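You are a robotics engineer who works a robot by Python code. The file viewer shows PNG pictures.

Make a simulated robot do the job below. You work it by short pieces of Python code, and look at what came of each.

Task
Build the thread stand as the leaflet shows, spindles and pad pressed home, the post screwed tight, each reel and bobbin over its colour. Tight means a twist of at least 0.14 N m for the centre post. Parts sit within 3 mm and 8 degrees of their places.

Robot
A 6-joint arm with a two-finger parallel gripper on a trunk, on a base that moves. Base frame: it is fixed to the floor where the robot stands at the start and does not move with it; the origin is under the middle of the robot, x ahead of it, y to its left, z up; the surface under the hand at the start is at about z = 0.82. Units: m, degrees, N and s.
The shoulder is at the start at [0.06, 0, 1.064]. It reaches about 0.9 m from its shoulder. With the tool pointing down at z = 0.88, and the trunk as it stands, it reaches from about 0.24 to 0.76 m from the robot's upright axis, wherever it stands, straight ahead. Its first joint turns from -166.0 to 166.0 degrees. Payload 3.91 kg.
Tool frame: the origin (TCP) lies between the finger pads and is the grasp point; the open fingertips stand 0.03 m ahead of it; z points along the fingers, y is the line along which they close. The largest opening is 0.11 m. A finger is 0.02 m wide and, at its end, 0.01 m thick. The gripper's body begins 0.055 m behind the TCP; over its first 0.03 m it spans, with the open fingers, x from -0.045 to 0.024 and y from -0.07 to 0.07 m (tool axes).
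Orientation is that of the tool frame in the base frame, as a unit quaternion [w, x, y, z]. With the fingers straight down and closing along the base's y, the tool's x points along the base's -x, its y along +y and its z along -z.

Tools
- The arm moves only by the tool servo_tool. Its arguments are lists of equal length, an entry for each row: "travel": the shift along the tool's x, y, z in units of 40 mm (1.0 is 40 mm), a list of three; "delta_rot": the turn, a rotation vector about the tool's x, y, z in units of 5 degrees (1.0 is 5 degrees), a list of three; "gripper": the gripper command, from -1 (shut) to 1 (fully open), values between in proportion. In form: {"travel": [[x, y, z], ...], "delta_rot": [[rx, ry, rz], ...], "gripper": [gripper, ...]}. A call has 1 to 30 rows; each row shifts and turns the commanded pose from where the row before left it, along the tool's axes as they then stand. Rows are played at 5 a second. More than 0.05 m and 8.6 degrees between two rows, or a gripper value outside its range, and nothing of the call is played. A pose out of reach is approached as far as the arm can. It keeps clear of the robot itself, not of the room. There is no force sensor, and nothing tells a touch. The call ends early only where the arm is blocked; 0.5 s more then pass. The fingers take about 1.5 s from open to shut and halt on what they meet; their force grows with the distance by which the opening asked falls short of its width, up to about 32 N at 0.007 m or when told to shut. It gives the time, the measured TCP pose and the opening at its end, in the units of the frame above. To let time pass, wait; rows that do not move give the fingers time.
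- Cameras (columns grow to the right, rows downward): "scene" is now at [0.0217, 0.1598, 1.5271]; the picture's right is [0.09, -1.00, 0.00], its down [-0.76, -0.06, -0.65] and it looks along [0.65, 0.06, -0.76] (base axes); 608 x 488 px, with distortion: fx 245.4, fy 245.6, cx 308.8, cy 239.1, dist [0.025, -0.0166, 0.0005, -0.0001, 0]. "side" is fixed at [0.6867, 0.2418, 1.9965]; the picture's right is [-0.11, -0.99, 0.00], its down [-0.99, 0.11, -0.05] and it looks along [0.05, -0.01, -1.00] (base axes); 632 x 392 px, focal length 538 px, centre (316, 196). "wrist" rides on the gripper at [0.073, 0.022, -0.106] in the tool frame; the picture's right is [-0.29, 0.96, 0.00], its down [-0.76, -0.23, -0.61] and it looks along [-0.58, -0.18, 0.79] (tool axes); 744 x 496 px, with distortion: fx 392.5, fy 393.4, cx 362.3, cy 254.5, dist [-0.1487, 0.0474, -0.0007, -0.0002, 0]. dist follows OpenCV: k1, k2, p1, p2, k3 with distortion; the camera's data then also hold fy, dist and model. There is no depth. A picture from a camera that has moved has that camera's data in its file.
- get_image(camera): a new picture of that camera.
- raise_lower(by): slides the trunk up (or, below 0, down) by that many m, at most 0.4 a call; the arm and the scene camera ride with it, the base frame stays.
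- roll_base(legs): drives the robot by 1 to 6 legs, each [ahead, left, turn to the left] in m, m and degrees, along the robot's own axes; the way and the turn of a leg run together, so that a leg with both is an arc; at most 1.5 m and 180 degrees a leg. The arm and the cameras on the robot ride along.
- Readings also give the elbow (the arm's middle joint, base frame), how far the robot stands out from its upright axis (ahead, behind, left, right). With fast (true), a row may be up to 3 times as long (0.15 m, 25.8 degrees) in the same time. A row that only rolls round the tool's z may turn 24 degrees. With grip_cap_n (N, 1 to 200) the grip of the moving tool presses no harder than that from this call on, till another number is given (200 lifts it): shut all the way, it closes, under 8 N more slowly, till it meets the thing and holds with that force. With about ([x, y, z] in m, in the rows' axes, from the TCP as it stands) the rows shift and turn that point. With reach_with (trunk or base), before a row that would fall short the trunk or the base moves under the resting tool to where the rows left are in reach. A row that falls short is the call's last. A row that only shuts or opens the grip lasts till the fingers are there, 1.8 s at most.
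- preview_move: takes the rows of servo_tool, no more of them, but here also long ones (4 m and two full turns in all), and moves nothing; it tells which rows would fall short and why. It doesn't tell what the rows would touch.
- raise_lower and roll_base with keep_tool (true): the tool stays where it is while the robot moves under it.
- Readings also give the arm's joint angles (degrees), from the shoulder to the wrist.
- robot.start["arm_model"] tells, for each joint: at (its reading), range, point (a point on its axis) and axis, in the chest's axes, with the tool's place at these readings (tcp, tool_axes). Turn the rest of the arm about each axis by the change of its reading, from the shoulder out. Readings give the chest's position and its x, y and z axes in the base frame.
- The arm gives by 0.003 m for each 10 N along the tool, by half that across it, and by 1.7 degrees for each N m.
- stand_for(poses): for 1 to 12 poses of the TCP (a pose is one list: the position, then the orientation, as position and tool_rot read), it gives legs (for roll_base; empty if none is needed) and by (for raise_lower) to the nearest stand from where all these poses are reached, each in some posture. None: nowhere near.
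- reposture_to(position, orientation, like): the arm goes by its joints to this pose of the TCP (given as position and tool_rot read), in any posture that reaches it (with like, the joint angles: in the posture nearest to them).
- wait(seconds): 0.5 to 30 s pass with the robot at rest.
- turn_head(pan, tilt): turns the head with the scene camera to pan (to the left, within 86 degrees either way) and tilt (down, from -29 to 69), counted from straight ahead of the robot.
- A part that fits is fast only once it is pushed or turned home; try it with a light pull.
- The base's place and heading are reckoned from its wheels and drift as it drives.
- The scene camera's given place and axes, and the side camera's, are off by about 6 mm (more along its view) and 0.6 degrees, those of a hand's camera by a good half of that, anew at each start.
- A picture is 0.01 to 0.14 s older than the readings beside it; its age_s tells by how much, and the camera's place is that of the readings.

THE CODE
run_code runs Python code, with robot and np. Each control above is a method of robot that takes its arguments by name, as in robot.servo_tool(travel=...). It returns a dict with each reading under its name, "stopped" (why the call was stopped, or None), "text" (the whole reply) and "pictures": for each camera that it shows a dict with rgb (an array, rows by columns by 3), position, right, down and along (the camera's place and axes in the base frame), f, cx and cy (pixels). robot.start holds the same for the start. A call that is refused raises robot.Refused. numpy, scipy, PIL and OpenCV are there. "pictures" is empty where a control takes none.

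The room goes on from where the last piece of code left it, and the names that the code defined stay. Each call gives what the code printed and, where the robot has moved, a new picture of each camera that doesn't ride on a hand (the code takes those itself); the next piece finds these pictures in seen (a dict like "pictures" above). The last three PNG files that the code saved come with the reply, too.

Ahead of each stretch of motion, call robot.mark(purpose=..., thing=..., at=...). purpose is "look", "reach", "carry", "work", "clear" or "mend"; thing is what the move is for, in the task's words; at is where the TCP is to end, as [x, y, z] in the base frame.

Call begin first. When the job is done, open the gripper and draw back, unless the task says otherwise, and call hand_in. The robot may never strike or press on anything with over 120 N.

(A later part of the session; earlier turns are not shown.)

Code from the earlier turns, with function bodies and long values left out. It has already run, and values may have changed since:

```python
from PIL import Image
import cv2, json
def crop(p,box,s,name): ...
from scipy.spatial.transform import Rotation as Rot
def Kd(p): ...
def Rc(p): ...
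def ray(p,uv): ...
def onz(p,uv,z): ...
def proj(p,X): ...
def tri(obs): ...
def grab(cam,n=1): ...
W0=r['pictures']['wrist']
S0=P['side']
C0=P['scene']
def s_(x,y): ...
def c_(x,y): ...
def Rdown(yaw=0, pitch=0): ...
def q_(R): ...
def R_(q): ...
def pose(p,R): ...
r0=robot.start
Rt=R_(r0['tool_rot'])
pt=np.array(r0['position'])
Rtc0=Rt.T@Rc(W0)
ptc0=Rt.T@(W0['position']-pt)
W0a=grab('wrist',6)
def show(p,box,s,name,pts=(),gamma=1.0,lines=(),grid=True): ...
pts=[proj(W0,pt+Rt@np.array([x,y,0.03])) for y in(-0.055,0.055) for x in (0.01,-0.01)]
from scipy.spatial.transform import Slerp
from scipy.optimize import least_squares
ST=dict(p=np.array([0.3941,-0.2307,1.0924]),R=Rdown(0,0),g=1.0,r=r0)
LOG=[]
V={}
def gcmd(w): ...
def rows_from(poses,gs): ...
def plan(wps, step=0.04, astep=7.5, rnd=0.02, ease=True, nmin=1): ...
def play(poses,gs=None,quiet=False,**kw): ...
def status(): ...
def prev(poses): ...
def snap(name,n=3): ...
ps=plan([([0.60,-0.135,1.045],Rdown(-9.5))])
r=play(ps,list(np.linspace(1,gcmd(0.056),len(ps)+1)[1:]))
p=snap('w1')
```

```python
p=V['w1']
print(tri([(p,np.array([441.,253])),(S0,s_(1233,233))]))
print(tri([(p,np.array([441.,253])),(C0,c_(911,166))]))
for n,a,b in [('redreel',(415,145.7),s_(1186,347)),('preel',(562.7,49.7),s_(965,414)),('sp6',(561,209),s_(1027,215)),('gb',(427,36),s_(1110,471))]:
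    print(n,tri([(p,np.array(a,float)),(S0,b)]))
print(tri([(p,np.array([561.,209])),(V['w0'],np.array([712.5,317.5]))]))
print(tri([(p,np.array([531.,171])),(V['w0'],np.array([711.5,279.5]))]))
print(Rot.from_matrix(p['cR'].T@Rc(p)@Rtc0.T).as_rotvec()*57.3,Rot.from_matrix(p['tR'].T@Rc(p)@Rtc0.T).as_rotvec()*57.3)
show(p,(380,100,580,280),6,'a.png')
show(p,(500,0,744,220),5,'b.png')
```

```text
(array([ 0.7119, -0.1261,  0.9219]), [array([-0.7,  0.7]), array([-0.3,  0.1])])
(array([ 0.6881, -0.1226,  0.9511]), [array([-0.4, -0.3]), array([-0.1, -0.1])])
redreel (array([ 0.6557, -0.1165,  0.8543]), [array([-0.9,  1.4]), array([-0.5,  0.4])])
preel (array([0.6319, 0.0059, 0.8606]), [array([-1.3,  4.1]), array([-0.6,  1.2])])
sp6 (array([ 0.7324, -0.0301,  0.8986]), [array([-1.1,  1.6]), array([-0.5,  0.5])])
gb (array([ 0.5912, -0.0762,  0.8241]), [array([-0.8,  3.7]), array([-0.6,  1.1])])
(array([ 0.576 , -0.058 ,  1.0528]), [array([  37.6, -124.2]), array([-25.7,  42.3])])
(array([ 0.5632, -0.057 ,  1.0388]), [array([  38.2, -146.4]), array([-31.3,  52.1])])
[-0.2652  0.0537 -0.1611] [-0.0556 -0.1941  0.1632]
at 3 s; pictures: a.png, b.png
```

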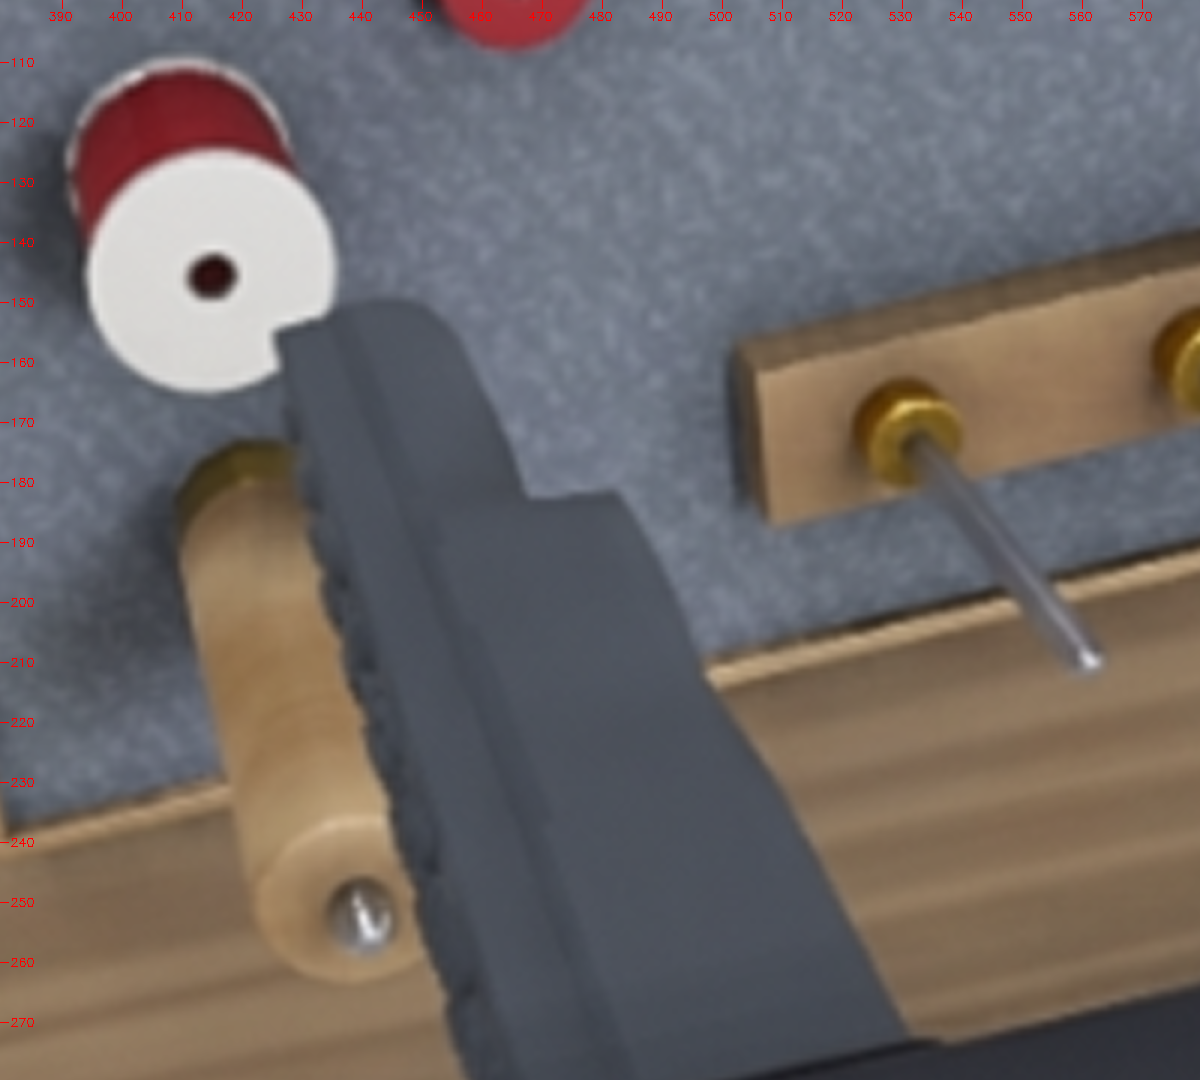

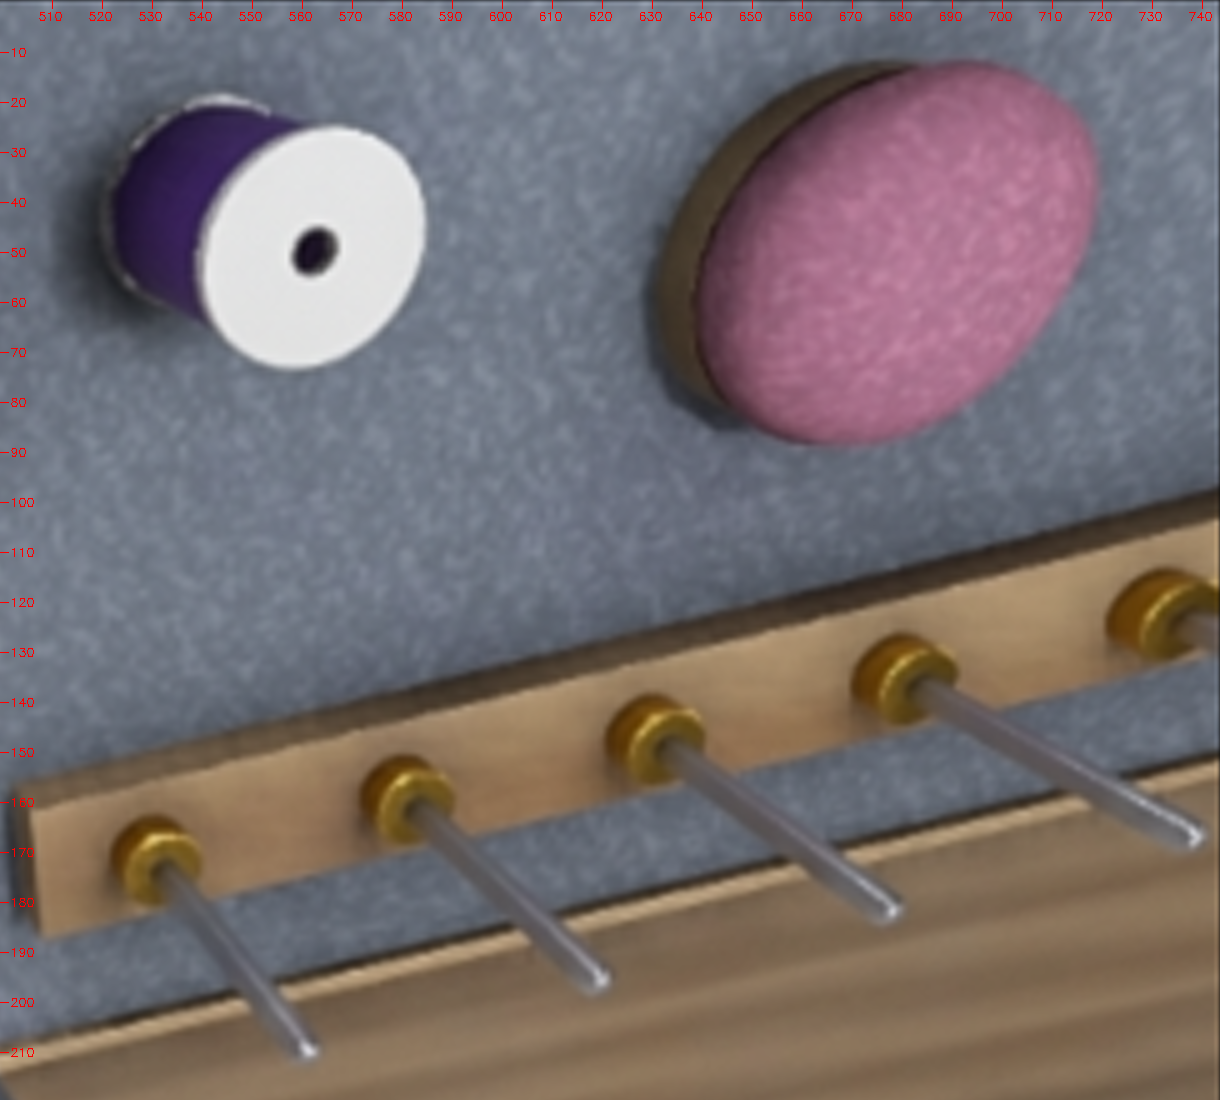

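```python
ps=plan([([0.709,-0.126,0.975],Rdown(-9.5))])
print(prev(ps))
r=play(ps)
p=snap('w2'); print(p['tR'].T@(p['position']-p['tp']), p['cR'].T@(p['position']-p['cp']))
print(Rot.from_matrix(p['cR'].T@Rc(p)@Rtc0.T).as_rotvec()*57.3,Rot.from_matrix(p['tR'].T@Rc(p)@Rtc0.T).as_rotvec()*57.3)
show(p,(0,0,744,496),2,'a.png')
show(p,(270,40,470,240),6,'b.png')
```

```text
every row is in reach
t 4.1 pos [0.7099, -0.1258, 0.9746] err mm [ 0.9  0.2 -0.4] rot err [0.24 0.1  0.21] w 0.0559 q [11.1, 68.1, 0.0, 24.8, 0.2, 87.2, -1.8] chest z 1.064
[ 0.0721  0.0211 -0.1051] [ 0.0711  0.0207 -0.1049]
[-0.3168  0.0762 -0.1162] [-0.0979 -0.0573  0.0942]
at 4 s; pictures: scene, side, a.png, b.png
```

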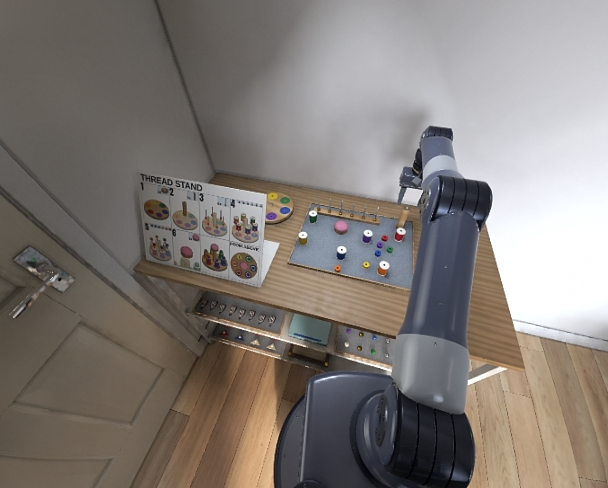

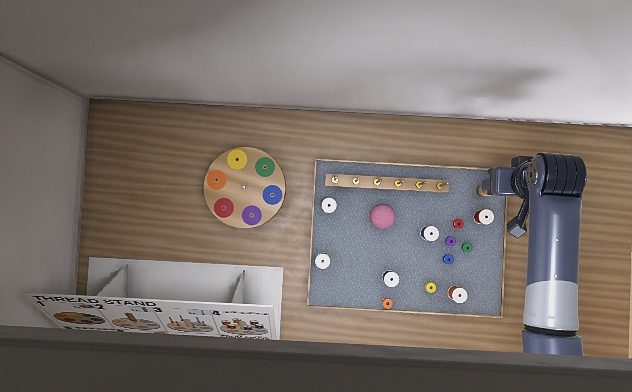

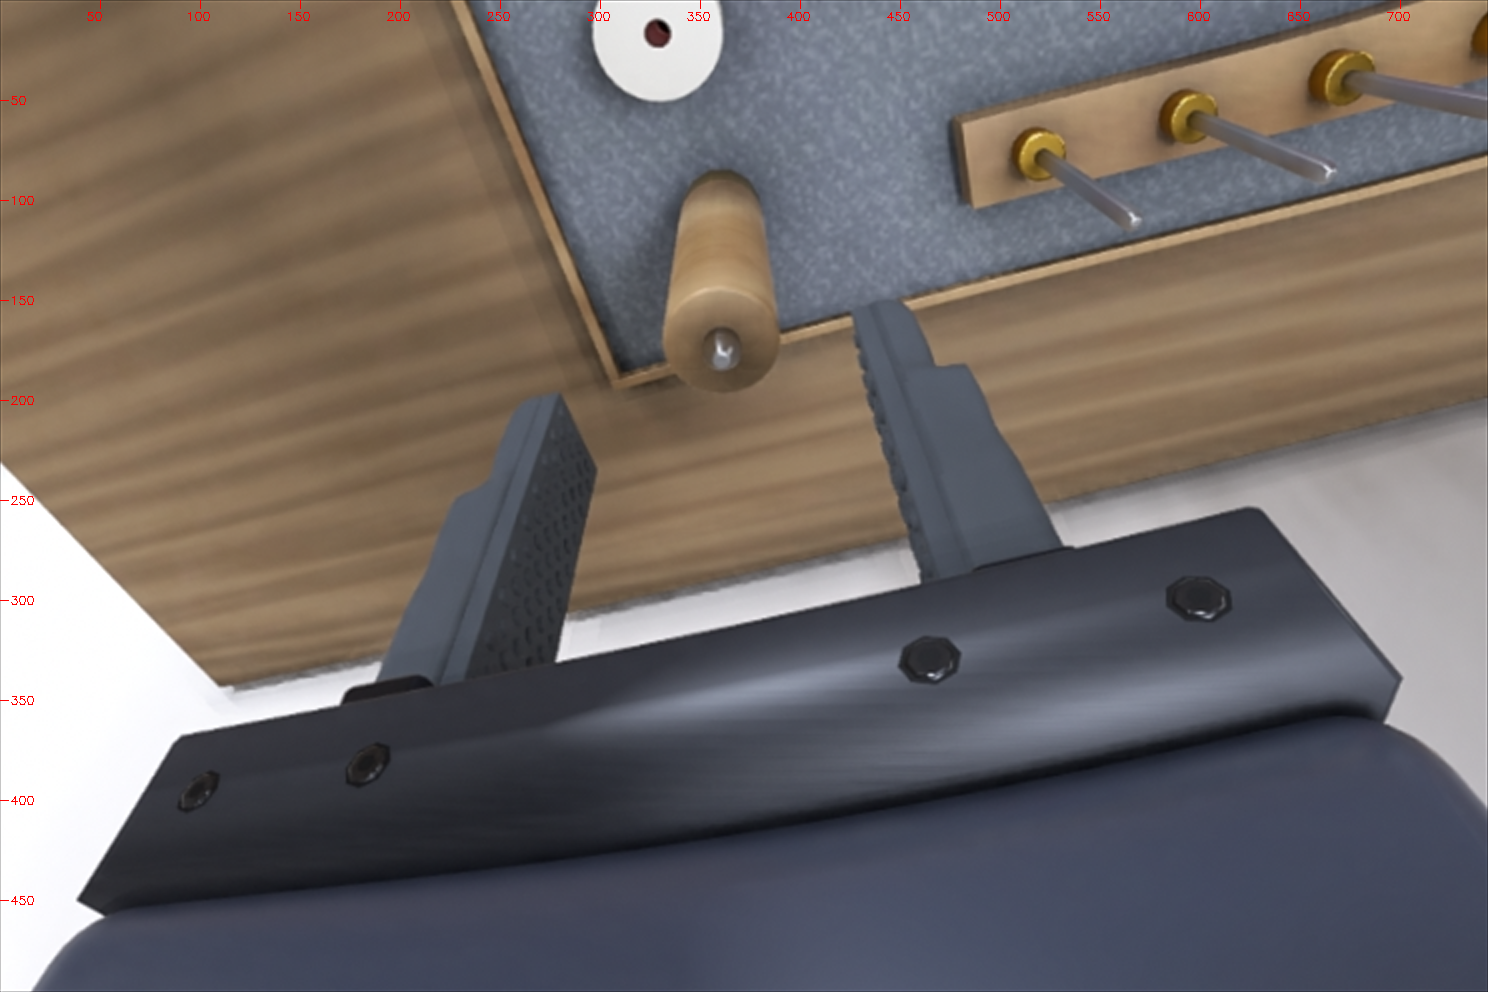

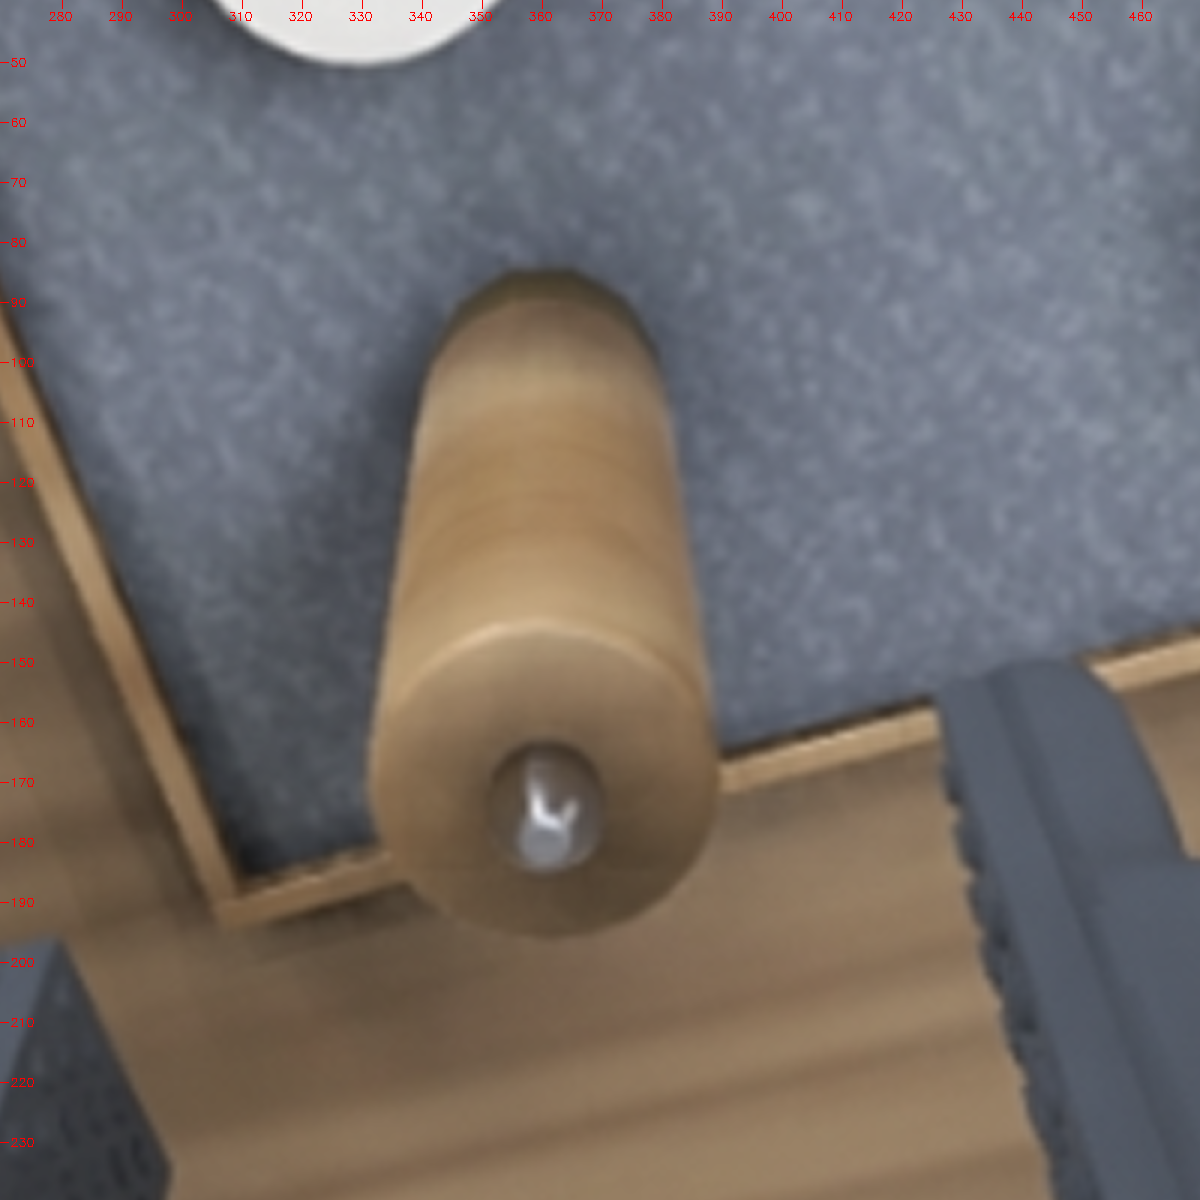

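```python
from scipy.ndimage import map_coordinates, gaussian_filter1d
import scipy.sparse as sps
def rv(v): return cv2.Rodrigues(np.array(v,float))[0]
def lg(R): return cv2.Rodrigues(R)[0].ravel()
KW,DW=Kd(W0)
def nominal():
    ps=[v['tR'].T@(v['position']-v['tp']) for v in V.values()]
    Rs=Rot.from_matrix([v['tR'].T@Rc(v) for v in V.values()])
    return np.mean(ps,0),Rs.mean().as_matrix(),np.std(ps,0)
PN=np.array([0.0727,0.0218,-0.1056]); RN=nominal()[1]; print(nominal())
def prior(v):
    Rb=Rc(v)@RN.T; R=v['tR']@rv(0.5*lg(v['tR'].T@Rb))
    return 0.5*(v['tp']+v['position']-R@PN),R
X={'he':np.zeros(6),'fing':np.array([0.0,0.0,0.0])}   # parameters, mm and degrees for deviations
def toolpose(n,X=X):
    v=V[n]
    if 'pp' not in v: v['pp'],v['pR']=prior(v)
    d=X.get('v:'+n,np.zeros(6)); p=v['pp']+d[:3]*1e-3; R=rv(np.radians(d[3:]))@v['pR']
    if v.get('ph0') and 'ph0' in X:
        e=X['ph0']; Q=rv(np.radians(e[3:])); c=np.array([0.7,0,0.85]); p=Q@(p-c)+c+e[:3]*1e-3; R=Q@R
    return p,R
def heye(X=X): return PN+X['he'][:3]*1e-3, rv(np.radians(X['he'][3:]))@RN
def campose(n,X=X):
    p,R=toolpose(n,X); a,B=heye(X); return p+R@a,R@B
def mkcam(o,R): return dict(position=o,right=R[:,0],down=R[:,1],along=R[:,2],f=W0['f'],fy=W0['fy'],cx=W0['cx'],cy=W0['cy'],dist=W0['dist'])
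def cam(n): return mkcam(*campose(n))
def tcam(): return mkcam(*heye())
def und(uv):
    n=cv2.undistortPointsIter(np.array(uv,float).reshape(-1,1,2),KW,DW,None,None,(3,100,1e-10)).reshape(-1,2)
    return np.c_[n,np.ones(len(n))]
def circ(c,r,n=72,a0=0,a1=360):
    t=np.radians(np.linspace(a0,a1,n,endpoint=(a1-a0<360))); return np.array(c)+r*np.c_[np.cos(t),np.sin(t),0*t]
def edges(rgb,pts,nrm,k=3,thr=6,sgn=None):
    s=np.arange(-k-1,k+1.01,0.25); Q=pts[:,None,:]+s[None,:,None]*nrm[:,None,:]
    I=np.stack([map_coordinates(rgb[...,c].astype(float),[Q[...,1],Q[...,0]],order=1,mode='nearest') for c in range(3)],-1)
    G=gaussian_filter1d(I,2.5,axis=1,order=1,mode='nearest')*4
    M=np.linalg.norm(G,axis=2) if sgn is None else G@np.array(sgn,float)/np.linalg.norm(sgn)
    out=[];ok=[]
    for i in range(len(pts)):
        j=4+np.argmax(M[i,4:-4]); a,b,c=M[i,j-1:j+2]; good=b>thr and b>=a and b>=c and 3<pts[i,0]<rgb.shape[1]-4 and 3<pts[i,1]<rgb.shape[0]-4
        d=0.5*(a-c)/(a-2*b+c-1e-9) if good else 0
        out.append(pts[i]+(s[j]+0.25*d)*nrm[i]); ok.append(good)
    return np.array(out),np.array(ok)
def cedges(n,c,r,k=3,a0=0,a1=360,N=48,thr=6,sgn=None,C=None):
    C=C or cam(n); a=proj(C,circ(c,r,N,a0,a1)); b=proj(C,circ(c,r*1.02,N,a0,a1))
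    t=proj(C,circ(c,r,N,a0+.5,a1+.5))-a; nr=np.c_[t[:,1],-t[:,0]]; nr/=np.linalg.norm(nr,axis=1)[:,None]; nr*=np.sign(((b-a)*nr).sum(1))[:,None]
    e,ok=edges(V[n]['rgb'],a,nr,k,thr,sgn); return e[ok]
def cres(o,R,nn,c,r):
    d=nn@R.T; t=(c[2]-o[2])/d[:,2]; q=o[:2]+d[:,:2]*t[:,None]-c[:2]
    return (np.linalg.norm(q,axis=1)-r)*392.5/t
def fitc(n,c,r,ks=(5,3,2),freer=True,C=None,**kw):
    c=np.array(c,float); C=C or cam(n); o,R=C['position'],Rc(C)
    for k in ks:
        e=cedges(n,c,r,k,C=C,**kw); nn=und(e)
        s=least_squares(lambda x:cres(o,R,nn,np.r_[x[:2]*1e-3,c[2]],x[2]*1e-3 if freer else r),np.r_[c[:2],r]*1e3,loss='cauchy',f_scale=0.4)
        c[:2]=s.x[:2]*1e-3; r=s.x[2]*1e-3 if freer else r
    good=np.abs(s.fun)<0.8
    return c,r,e[good],float(np.sqrt(np.mean(s.fun[good]**2)))
B={}  # residual blocks: name -> (keys, fn)
def vkeys(n):
    X.setdefault('v:'+n,np.zeros(6))
    B['prior:'+n]=(['v:'+n],lambda X,n=n:X['v:'+n]/np.array([.5,.5,.5,.1,.1,.1]))
    return ['he','v:'+n]+(['ph0'] if V[n].get('ph0') else [])
def addc(n,f,zr,e,wt=1.0):
    # circle: centre X[f] (xy, mm), X[zr]=(z,r) mm
    nn=und(e); w=wt*np.sqrt(min(1,10/len(e)))/0.25
    B[f'{n}|{f}|{zr}']=(vkeys(n)+[f,zr],lambda X:w*cres(*campose(n,X),nn,np.r_[X[f],X[zr][0]]*1e-3,X[zr][1]*1e-3))
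def addp(n,f,z,uv,sig=0.5):
    nn=und(uv)[0]
    def fn(X):
        o,R=campose(n,X); c=(np.r_[X[f],X[z][0]]*1e-3-o)@R; return (c[:2]/c[2]-nn[:2])*392.5/sig
    B[f'{n}|{f}|{z}']=(vkeys(n)+[f,z],fn)
def addf(tag,w,sx,sy,uv,sig=0.6):
    nn=und(uv)[0]
    def fn(X):
        o,R=heye(X); f=X['fing']*1e-3; c=(np.array([sx*(0.01+f[0]),sy*(w/2+f[1]),0.03+f[2]])-o)@R; return (c[:2]/c[2]-nn[:2])*392.5/sig
    B[f'f|{tag}{sx}{sy}']=(['he','fing'],fn)
B['he']=(['he'],lambda X:X['he']/np.array([3,3,3,.35,.35,.35]))
B['fing']=(['fing'],lambda X:X['fing']/np.array([.5,.7,.5]))
def solve(free=None,iters=6,verbose=True):
    free=[k for k in (free or X.keys()) if any(k in b[0] for b in B.values())]; off={};m=0
    for k in free: off[k]=m; m+=len(X[k])
    bl=[(nm,b) for nm,b in B.items() if any(k in off for k in b[0])]
    for it in range(iters):
        H=np.eye(m)*1e-4; g=np.zeros(m); cost=0
        for nm,(keys,fn) in bl:
            r=fn(X); J=[];idx=[]
            for k in keys:
                if k in off:
                    for i in range(len(X[k])):
                        X[k][i]+=1e-4; J.append((fn(X)-r)/1e-4); X[k][i]-=1e-4; idx.append(off[k]+i)
            J=np.array(J).T; w=1/np.sqrt(1+(r/2.5)**2) if it>1 else np.ones(len(r))
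            H[np.ix_(idx,idx)]+=J.T@(J*w[:,None]); g[idx]+=J.T@(w*r); cost+=(w*r*r).sum()
        d=-np.linalg.solve(H,g)
        for k in free: X[k]+=d[off[k]:off[k]+len(X[k])]
    Cv=np.linalg.inv(H); SD={k:np.sqrt(np.diag(Cv))[off[k]:off[k]+len(X[k])] for k in free}
    if verbose: print('cost',round(cost,1),'worst',sorted([(round(float(np.sqrt((b[1](X)**2).sum())),1),nm) for nm,b in bl])[::-1][:6])
    return SD
def rep(SD,keys=None):
    for k in keys or SD: print(k,np.round(X[k],2),'+-',np.round(SD[k],2))
addf('w0',0.11,1,-1,(218.8,213.3));addf('w0',0.11,-1,-1,(241,249.8));addf('w0',0.11,1,1,(498,135.5));addf('w0',0.11,-1,1,(503.2,182.5))
SD=solve();rep(SD)
pts=[proj(tcam(),np.array([x,y,0.03])) for y in(-0.028,0.028) for x in (0.01,-0.01)];print(pts)
a=show(V['w2'],(250,180,320,250),10,None,pts,0.7);b=show(V['w1'],(405,135,475,205),10,None,pts,0.7)
Image.fromarray(np.hstack([a,b])).save('a.png')
for nm,a,b in [('redreel',(415,145.7),(328.7,16.3)),('pin',(440.8,255),(360.5,181)),('posttop',(436.3,249.2),(360.5,168.8)),('col6',(532,173),(520.7,77)),('tip6',(561.3,209.7),(566.3,109.3)),('tip5',(620,195.3),(664,85.5))]:
    print(nm,tri([(cam('w1'),np.array(a,float)),(cam('w2'),np.array(b,float))]))
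show(V['w2'],(470,0,744,130),5,'b.png')
```

```text
(array([ 0.0725,  0.0218, -0.1049]), array([[-0.2896, -0.7596, -0.5823],
       [ 0.9571, -0.2296, -0.1765],
       [ 0.0004, -0.6085,  0.7936]]), array([0.0007, 0.0005, 0.0006]))
cost 2.5 worst [(1.2, 'he'), (0.9, 'fing'), (0.5, 'f|w01-1'), (0.4, 'f|w0-1-1'), (0.1, 'f|w0-11'), (0.0, 'f|w011')]
he [-1.97  1.48  2.3  -0.07 -0.06  0.03] +- [1.08 0.98 1.55 0.29 0.33 0.18]
fing [-0.28  0.5  -0.06] +- [0.16 0.59 0.5 ]
[array([280.4507, 194.1226]), array([299.9365, 234.914 ]), array([422.979 , 154.3186]), array([433.4978, 200.5096])]
redreel (array([ 0.6534, -0.1138,  0.8627]), [array([-0.2,  0.1]), array([ 0.3, -0.2])])
pin (array([ 0.7129, -0.1254,  0.9246]), [array([-0.9,  1. ]), array([ 1.5, -1.7])])
posttop (array([ 0.7117, -0.126 ,  0.9168]), [array([ 0.6, -0.6]), array([-1.,  1.])])
col6 (array([ 0.7319, -0.0288,  0.8374]), [array([ 0.2, -0. ]), array([-0.3,  0.1])])
tip6 (array([ 0.7321, -0.0286,  0.9003]), [array([0., 0.]), array([-0.,  0.])])
tip5 (array([0.7398, 0.0174, 0.9004]), [array([0.4, 0.1]), array([-0.8, -0.1])])
at 4 s; pictures: a.png, b.png
```

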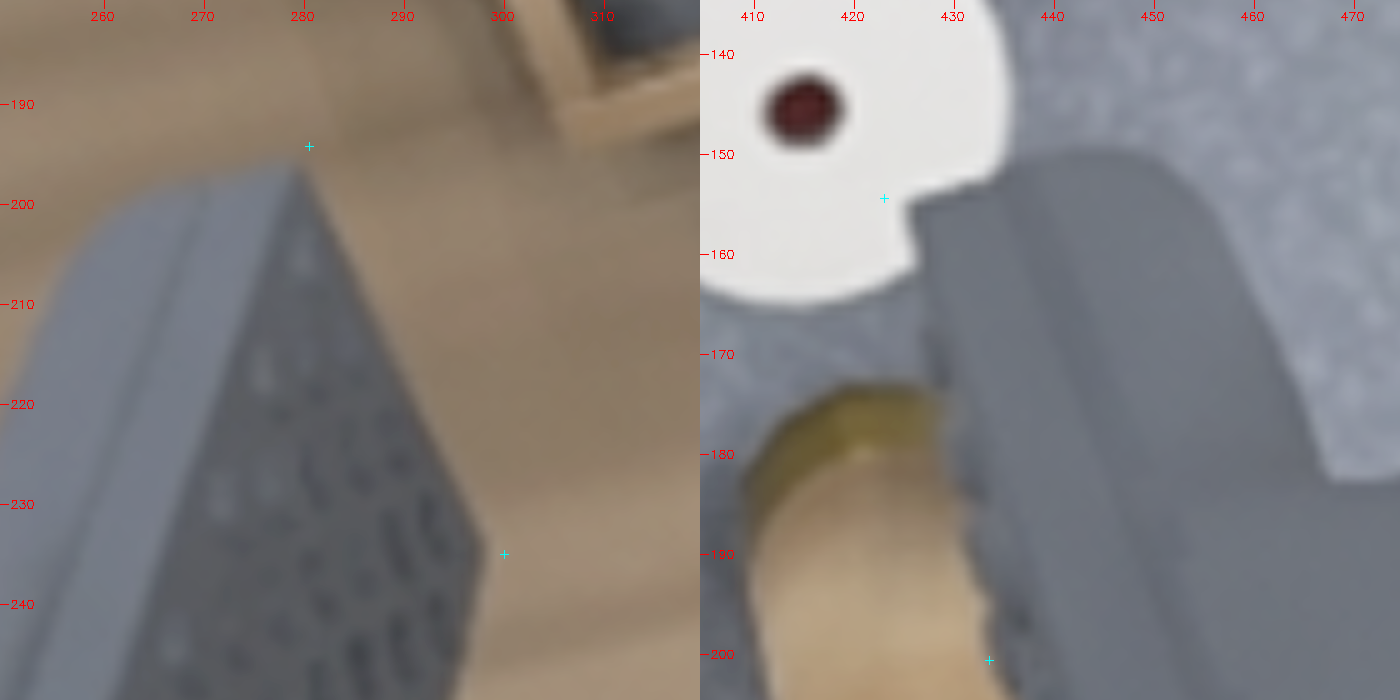

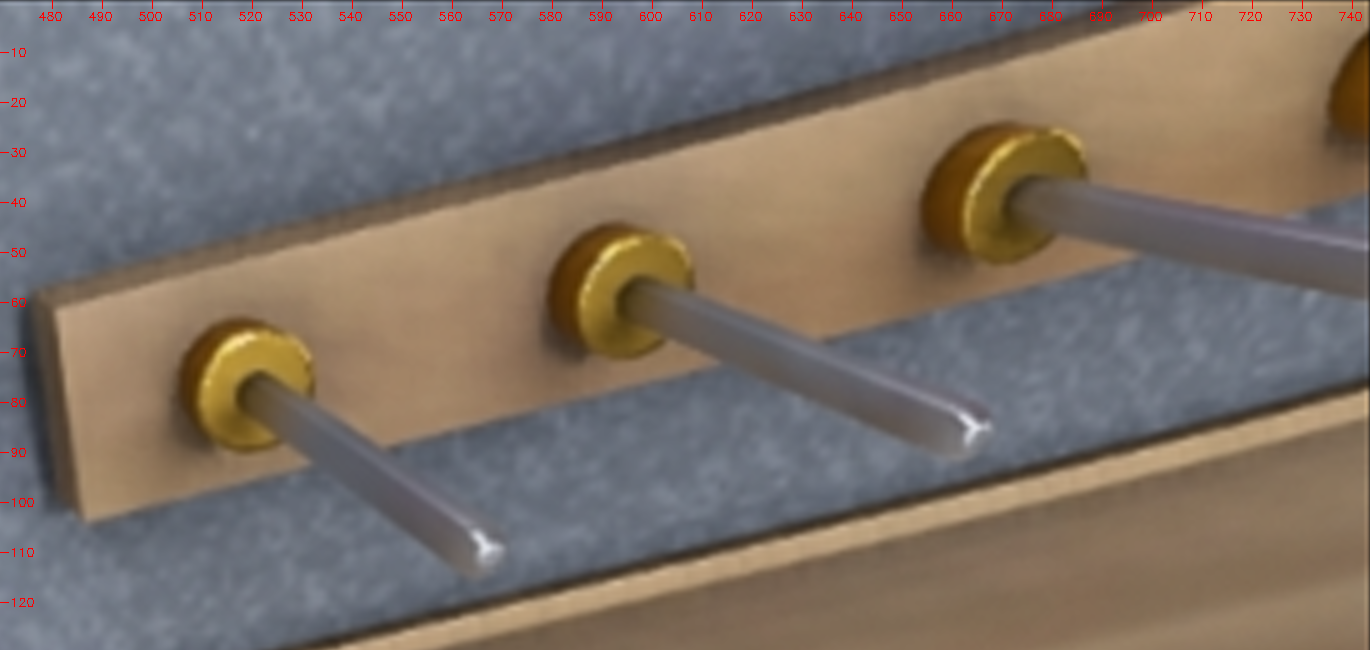

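```python
for n in V: V[n]['ph0']=True
addf('w1',0.0559,1,-1,(279.2,195.7));addf('w1',0.0559,-1,-1,(298.3,234.3));addf('w1',0.0559,1,1,(425.2,154.9))
X.update(zr_reel=np.array([862.7,16.]),zr_rhole=np.array([862.7,3.]),zr_post=np.array([916.8,13.]),zr_col=np.array([837.4,7.]),z_tip=np.array([900.3]),zr_bob=np.array([829.,10.5]))
ov={}
def meas(n,f,zr,uv=None,add=True,**kw):
    z,r=X[zr]*1e-3
    c=onz(cam(n),np.array(uv,float),z) if uv is not None else np.r_[X[f]*1e-3,z]
    c,r,e,rms=fitc(n,c,r,**kw); print(n,f,zr,np.round(c*1e3,2),round(r*1e3,2),len(e),round(rms,2))
    ov.setdefault(n,[]).append(e)
    if add:
        X.setdefault(f,c[:2]*1e3); addc(n,f,zr,e)
    return c
meas('w1','r_red','zr_reel',(415,145.7),ks=(3,2));meas('w2','r_red','zr_reel',(328.7,16.3),ks=(3,2))
meas('w1','r_pur','zr_reel',(562.7,49.7),ks=(3,2));meas('w0','r_ora','zr_reel',(598.5,135),ks=(3,2));meas('w0','r_blu','zr_reel',(734.5,147.5),ks=(3,2))
meas('w1','post','zr_post',(436.3,249.2),ks=(2,2),thr=3);meas('w2','post','zr_post',(360.5,168.8),ks=(2,2),thr=3)
for f,a,b in [('s6',(532,173),(520.7,77)),('s5',(582.5,160.8),(596.5,58)),('s4',(632,149),(674.3,38.5)),('s3',(683,136.7),None)]:
    meas('w1',f,'zr_col',a,ks=(1.5,1.5))
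    if b: meas('w2',f,'zr_col',b,ks=(2,1.5))
for f,a in [('b_grn',(427,36)),('b_pur',(477.7,39)),('b_red',(466,94.5))]: meas('w1',f,'zr_bob',a,ks=(2,1.5))
meas('w0','b_yel','zr_bob',(633,128),ks=(2,1.5))
addp('w1','s6','z_tip',(561.3,209.7),1);addp('w2','s6','z_tip',(566.3,109.3),1);addp('w1','s5','z_tip',(620,195.3),1);addp('w2','s5','z_tip',(664,85.5),1)
B['bobz']=(['zr_bob'],lambda X:(X['zr_bob'][:1]-829)/5)
SD=solve();rep(SD)
def dots(n,box,s,name):
    im=show(V[n],box,s,None)
    for e in ov.get(n,[]):
        for a in e: cv2.circle(im,(int(round((a[0]-box[0]+.5)*s-.5)),int(round((a[1]-box[1]+.5)*s-.5))),1,(0,255,0),-1)
    if name: Image.fromarray(im).save(name)
    return im
dots('w1',(380,0,744,280),4,'a.png');dots('w2',(280,0,744,210),3.3,'b.png')
```

```text
w1 r_red zr_reel [ 652.88 -113.71  862.7 ] 16.06 44 0.26
w2 r_red zr_reel [ 653.35 -114.16  862.7 ] 15.93 30 0.17
w1 r_pur zr_reel [630.78   6.89 862.7 ] 15.94 43 0.28
w0 r_ora zr_reel [499.1  -33.58 862.7 ] 16.14 41 0.31
w0 r_blu zr_reel [548.73 106.11 862.7 ] 16.02 29 0.12
w1 post zr_post [ 713.77 -125.7   916.8 ] 11.85 24 0.43
w2 post zr_post [ 712.05 -125.86  916.8 ] 13.06 35 0.32
w1 s6 zr_col [732.24 -29.05 837.4 ] 7.21 39 0.24
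w2 s6 zr_col [732.61 -28.58 837.4 ] 7.27 40 0.31
w1 s5 zr_col [739.61  16.83 837.4 ] 7.43 34 0.24
w2 s5 zr_col [740.31  17.44 837.4 ] 7.29 34 0.25
w1 s4 zr_col [747.4   62.29 837.4 ] 7.33 35 0.31
w2 s4 zr_col [747.92  63.62 837.4 ] 7.39 32 0.22
w1 s3 zr_col [755.5  107.69 837.4 ] 6.93 32 0.29
w1 b_grn zr_bob [590.34 -74.17 829.  ] 10.48 48 0.17
w1 b_pur zr_bob [608.32 -39.96 829.  ] 10.51 48 0.19
w1 b_red zr_bob [644.52 -61.43 829.  ] 10.77 47 0.12
w0 b_yel zr_bob [518.96  20.52 829.  ] 10.84 48 0.11
cost 325.5 worst [(15.1, 'w1|post|zr_post'), (5.6, 'w2|post|zr_post'), (5.6, 'w1|s3|zr_col'), (4.2, 'w1|s5|zr_col'), (4.2, 'w1|s4|zr_col'), (4.1, 'w1|r_red|zr_reel')]
he [-2.42  1.91  0.98  0.03  0.33  0.04] +- [0.56 0.45 0.94 0.13 0.15 0.12]
fing [-0.31  0.89 -0.05] +- [0.11 0.28 0.49]
zr_reel [866.62  15.81] +- [1.83 0.1 ]
zr_post [926.81  12.08] +- [1.64 0.1 ]
zr_col [842.63   7.15] +- [2.17 0.06]
z_tip [904.7] +- [1.82]
zr_bob [826.61  10.73] +- [4.9  0.17]
r_red [ 651.29 -113.58] +- [0.73 0.5 ]
v:w1 [ 0.55  0.3   1.24 -0.09 -0.09  0.01] +- [0.5  0.41 0.47 0.08 0.09 0.08]
v:w2 [-0.55 -0.3  -0.94  0.12  0.11  0.01] +- [0.5  0.41 0.49 0.09 0.09 0.08]
r_pur [629.31   6.16] +- [0.73 0.85]
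r_ora [495.02 -36.18] +- [1.41 1.34]
v:w0 [-0.   -0.   -0.1  -0.04  0.01 -0.  ] +- [0.5  0.5  0.48 0.1  0.1  0.1 ]
r_blu [543.54 101.04] +- [1.8  2.18]
post [ 706.65 -123.79] +- [0.94 0.49]
s6 [728.7  -29.86] +- [1.17 0.75]
s5 [736.15  15.17] +- [1.24 1.01]
s4 [743.66  60.15] +- [1.32 1.31]
s3 [751.25 104.72] +- [1.4  1.61]
b_grn [590.24 -73.75] +- [1.1  0.71]
b_pur [608.43 -39.09] +- [1.33 1.13]
b_red [645.05 -60.88] +- [1.82 0.85]
b_yel [517.75  21.03] +- [2.87 3.38]
at 4 s; pictures: a.png, b.png
```

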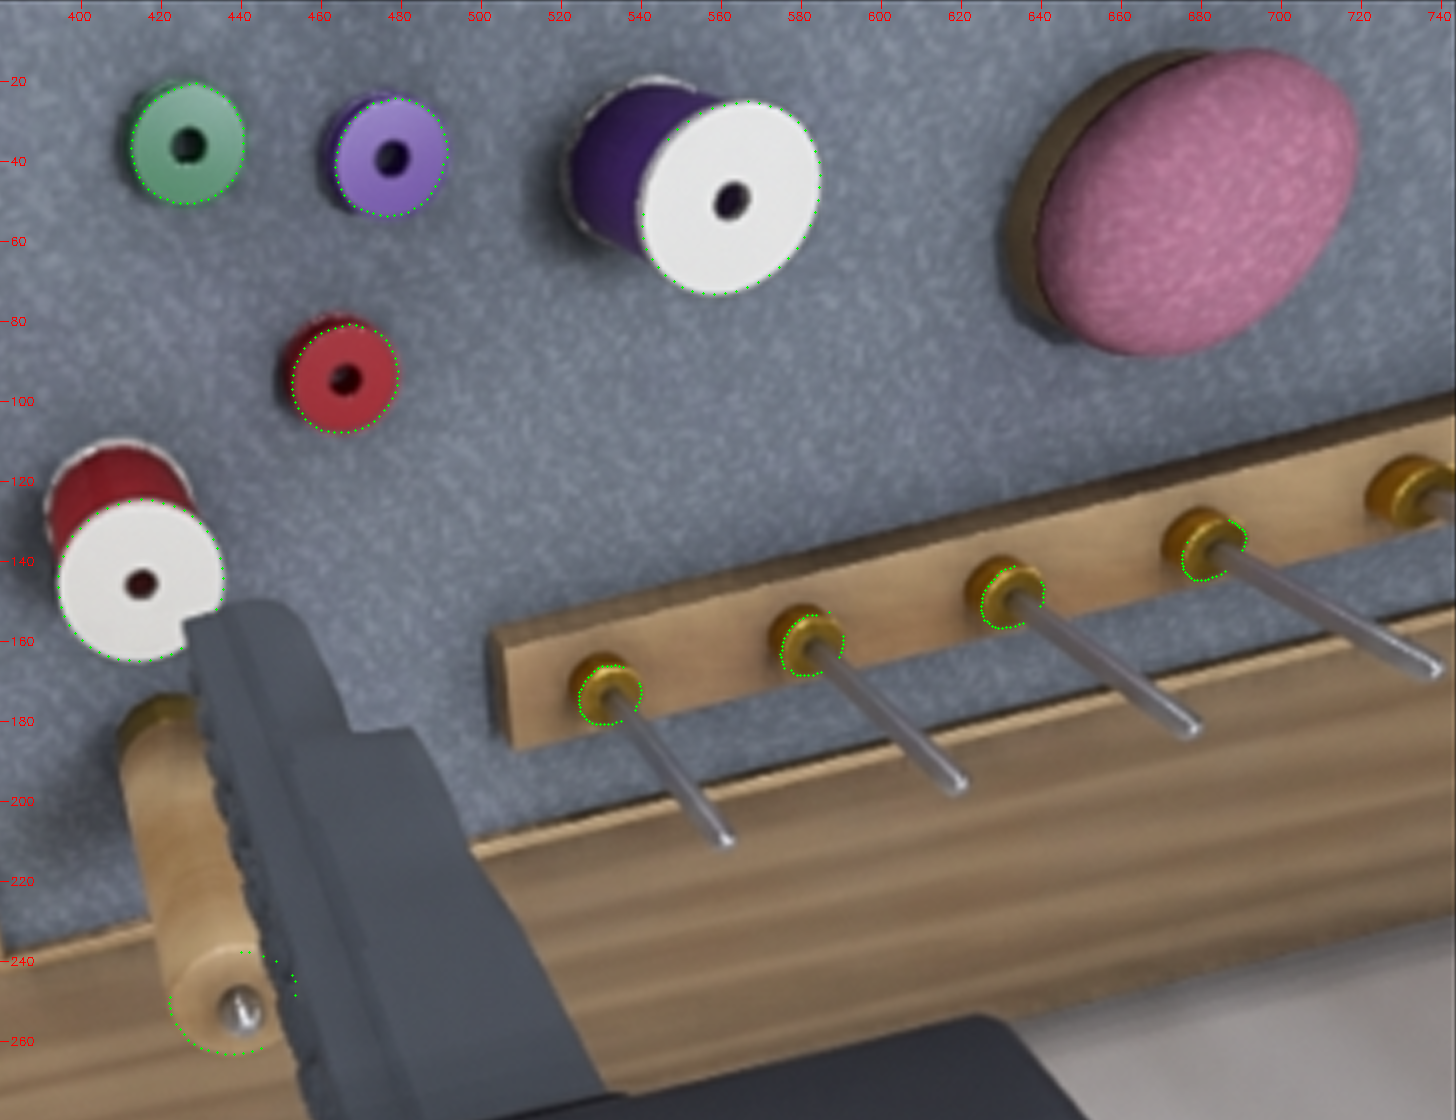

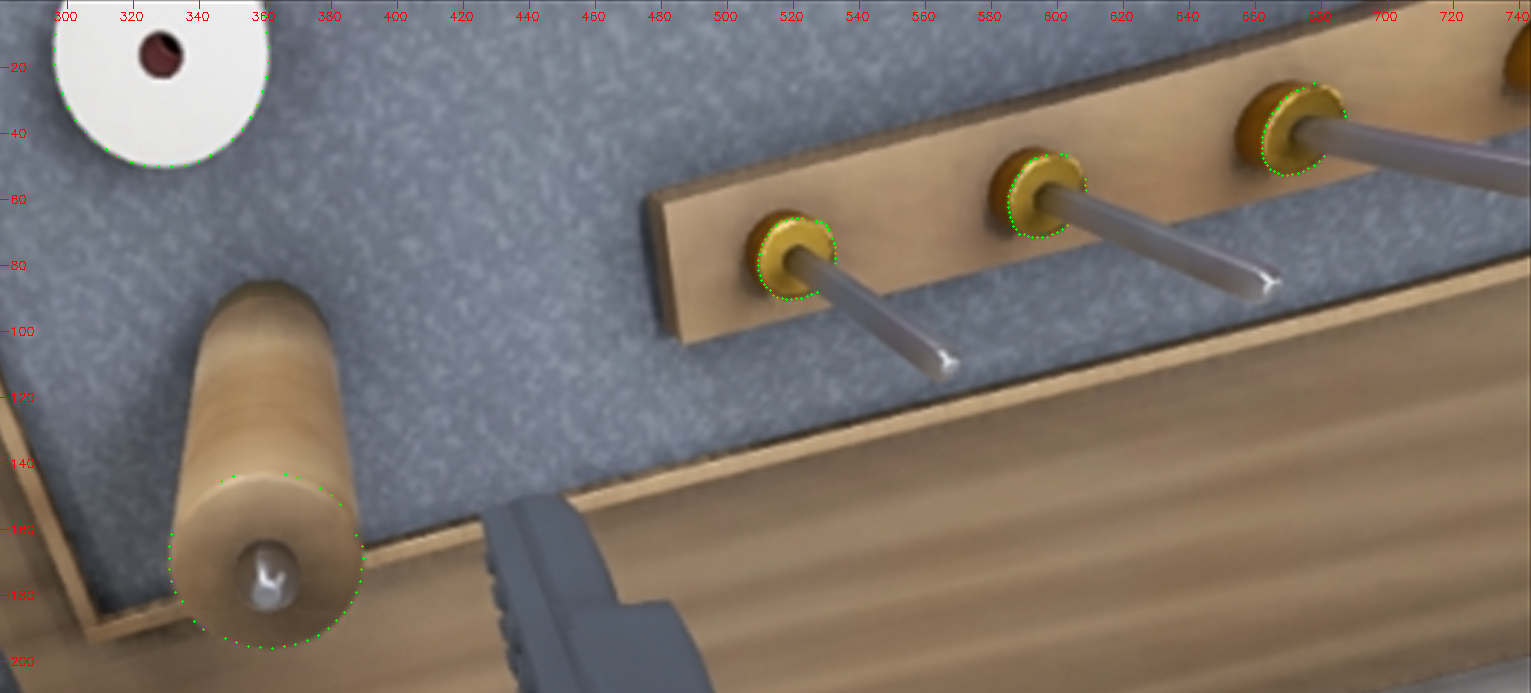

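```python
del B['w1|post|zr_post']; ov={}
X['zr_post'][:]=[917,13]; X['post'][:]=[712,-126]
SD=solve()
def maskmeas(n,f,zr,keep,k=2,thr=3,N=72):
    z,r=X[zr]*1e-3
    e=cedges(n,np.r_[X[f]*1e-3,z],r,k=k,thr=thr,N=N); e=e[[bool(keep(a)) for a in e]]; ov.setdefault(n,[]).append(e); addc(n,f,zr,e); print(n,f,zr,len(e))
    return e
del B['w2|post|zr_post']
def byhand(n,f,zr,pts,wt=0.6):
    e=np.array(pts,float); ov.setdefault(n,[]).append(e); addc(n,f,zr,e,wt)
X['zr_post'][:]=[917,13]; X['post'][:]=[712,-126]
def ellipse_edges(n,c,a,b,ang0,ang1,k=2,thr=3,N=24):
    t=np.radians(np.linspace(ang0,ang1,N)); pts=np.array(c)+np.c_[a*np.cos(t),b*np.sin(t)]; nr=np.c_[np.cos(t),np.sin(t)]
    e,ok=edges(V[n]['rgb'],pts,nr,k,thr); return e[ok]
byhand('w1','post','zr_post',ellipse_edges('w1',(436.3,249.2),14,13.8,60,175),1)
byhand('w2','post','zr_post',ellipse_edges('w2',(360.5,168.8),29.3,27.3,-5,185),1)
X['zr_pbot']=np.array([820.,13.])
byhand('w2','post','zr_pbot',ellipse_edges('w2',(360.8,105),20,20.7,215,335),1)
byhand('w1','post','zr_pbot',ellipse_edges('w1',(421,185.5),12.5,12.5,185,300),1)
B['pr']=(['zr_post','zr_pbot'],lambda X:(X['zr_post'][1:]-X['zr_pbot'][1:])/0.2)
SD=solve();rep(SD,['he','fing','zr_reel','zr_post','zr_pbot','zr_col','z_tip','post','v:w1','v:w2'])
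a=dots('w1',(390,160,470,280),7,None);b=dots('w2',(320,80,400,200),7,None);Image.fromarray(np.hstack([a,b])).save('a.png')
tp,tR=toolpose('w2'); print(tp,ST['p'],np.degrees(lg(tR@ST['R'].T)))
```

```text
cost 194.3 worst [(5.5, 'w1|s3|zr_col'), (4.0, 'w2|post|zr_post'), (4.0, 'w1|s5|zr_col'), (4.0, 'w1|s4|zr_col'), (3.6, 'w2|s6|zr_col'), (3.5, 'w1|r_red|zr_reel')]
cost 214.3 worst [(5.4, 'w1|s3|zr_col'), (4.2, 'w1|s4|zr_col'), (4.0, 'w1|s5|zr_col'), (3.7, 'w2|s6|zr_col'), (3.7, 'w0|r_ora|zr_reel'), (3.5, 'w1|r_red|zr_reel')]
he [-2.59  1.43  0.73 -0.15  0.42  0.03] +- [0.52 0.32 0.94 0.08 0.13 0.11]
fing [-0.32  0.9  -0.04] +- [0.11 0.27 0.49]
zr_reel [865.52  15.89] +- [1.81 0.09]
zr_post [925.13  12.47] +- [1.58 0.1 ]
zr_pbot [823.7   12.31] +- [2.14 0.14]
zr_col [842.06   7.18] +- [2.1  0.05]
z_tip [904.26] +- [1.78]
post [ 707.17 -123.4 ] +- [0.93 0.47]
v:w1 [ 0.56 -0.35  1.13  0.09 -0.03 -0.01] +- [0.49 0.4  0.46 0.08 0.09 0.08]
v:w2 [-0.56  0.35 -0.84 -0.01  0.05 -0.02] +- [0.49 0.4  0.48 0.08 0.08 0.08]
[ 0.7096 -0.1258  0.9735] [ 0.709 -0.126  0.975] [0.2542 0.1544 0.1828]
at 4 s; pictures: a.png
```

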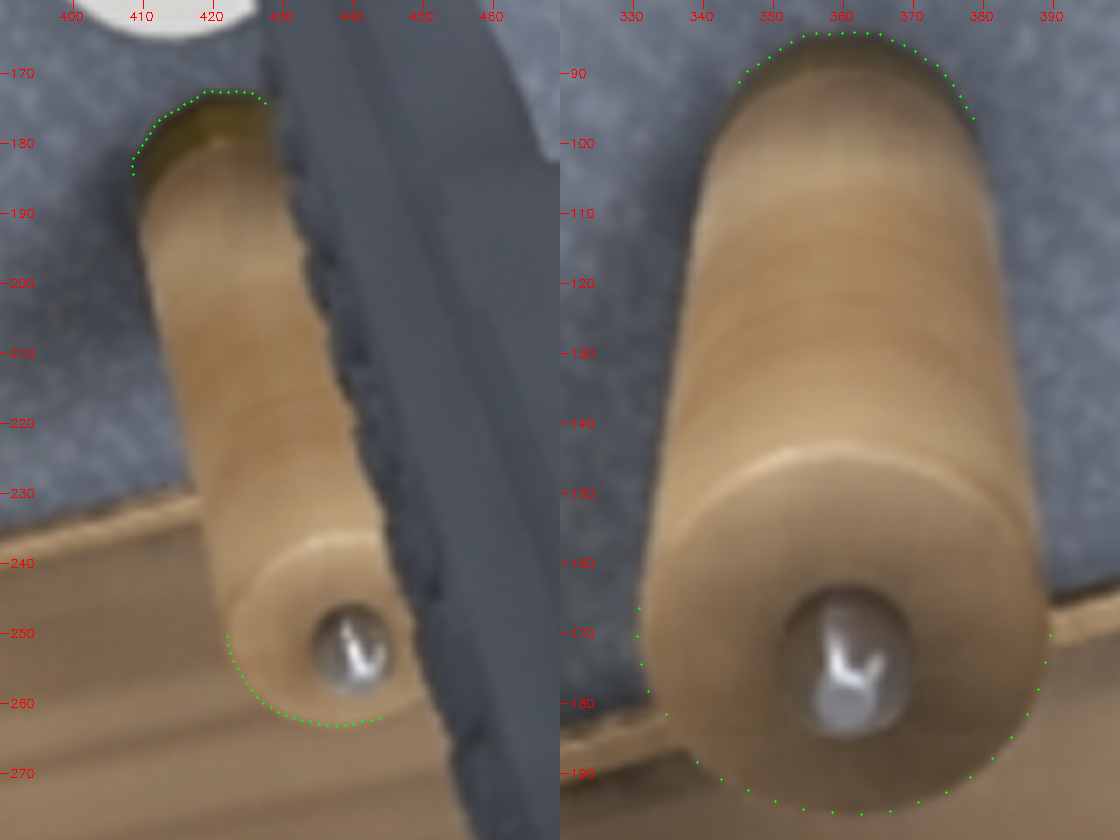

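```python
robot.mark(purpose='reach',thing='centre post',at=[0.707,-0.1236,0.917])
r=play(plan([([0.7068,-0.1236,0.95],Rdown(-9.5)),([0.7068,-0.1236,0.917],Rdown(-9.5))],step=0.025),gcmd(0.046))
p=snap('w3');p['ph0']=True; ov={}
show(p,(0,0,744,496),2,'a.png',lines=[proj(cam('w3'),circ(np.r_[X['post'],X[k][0]]*1e-3,X[k][1]*1e-3)) for k in('zr_post','zr_pbot')])
show(p,(260,100,480,340),5,'b.png')
```

```text
t 5.3 pos [0.707, -0.1234, 0.9172] err mm [0.2 0.2 0.2] rot err [0.25 0.21 0.21] w 0.046 q [10.9, 70.7, 0.0, 29.7, 0.2, 79.8, -1.7] chest z 1.064
at 5 s; pictures: scene, side, a.png, b.png
```

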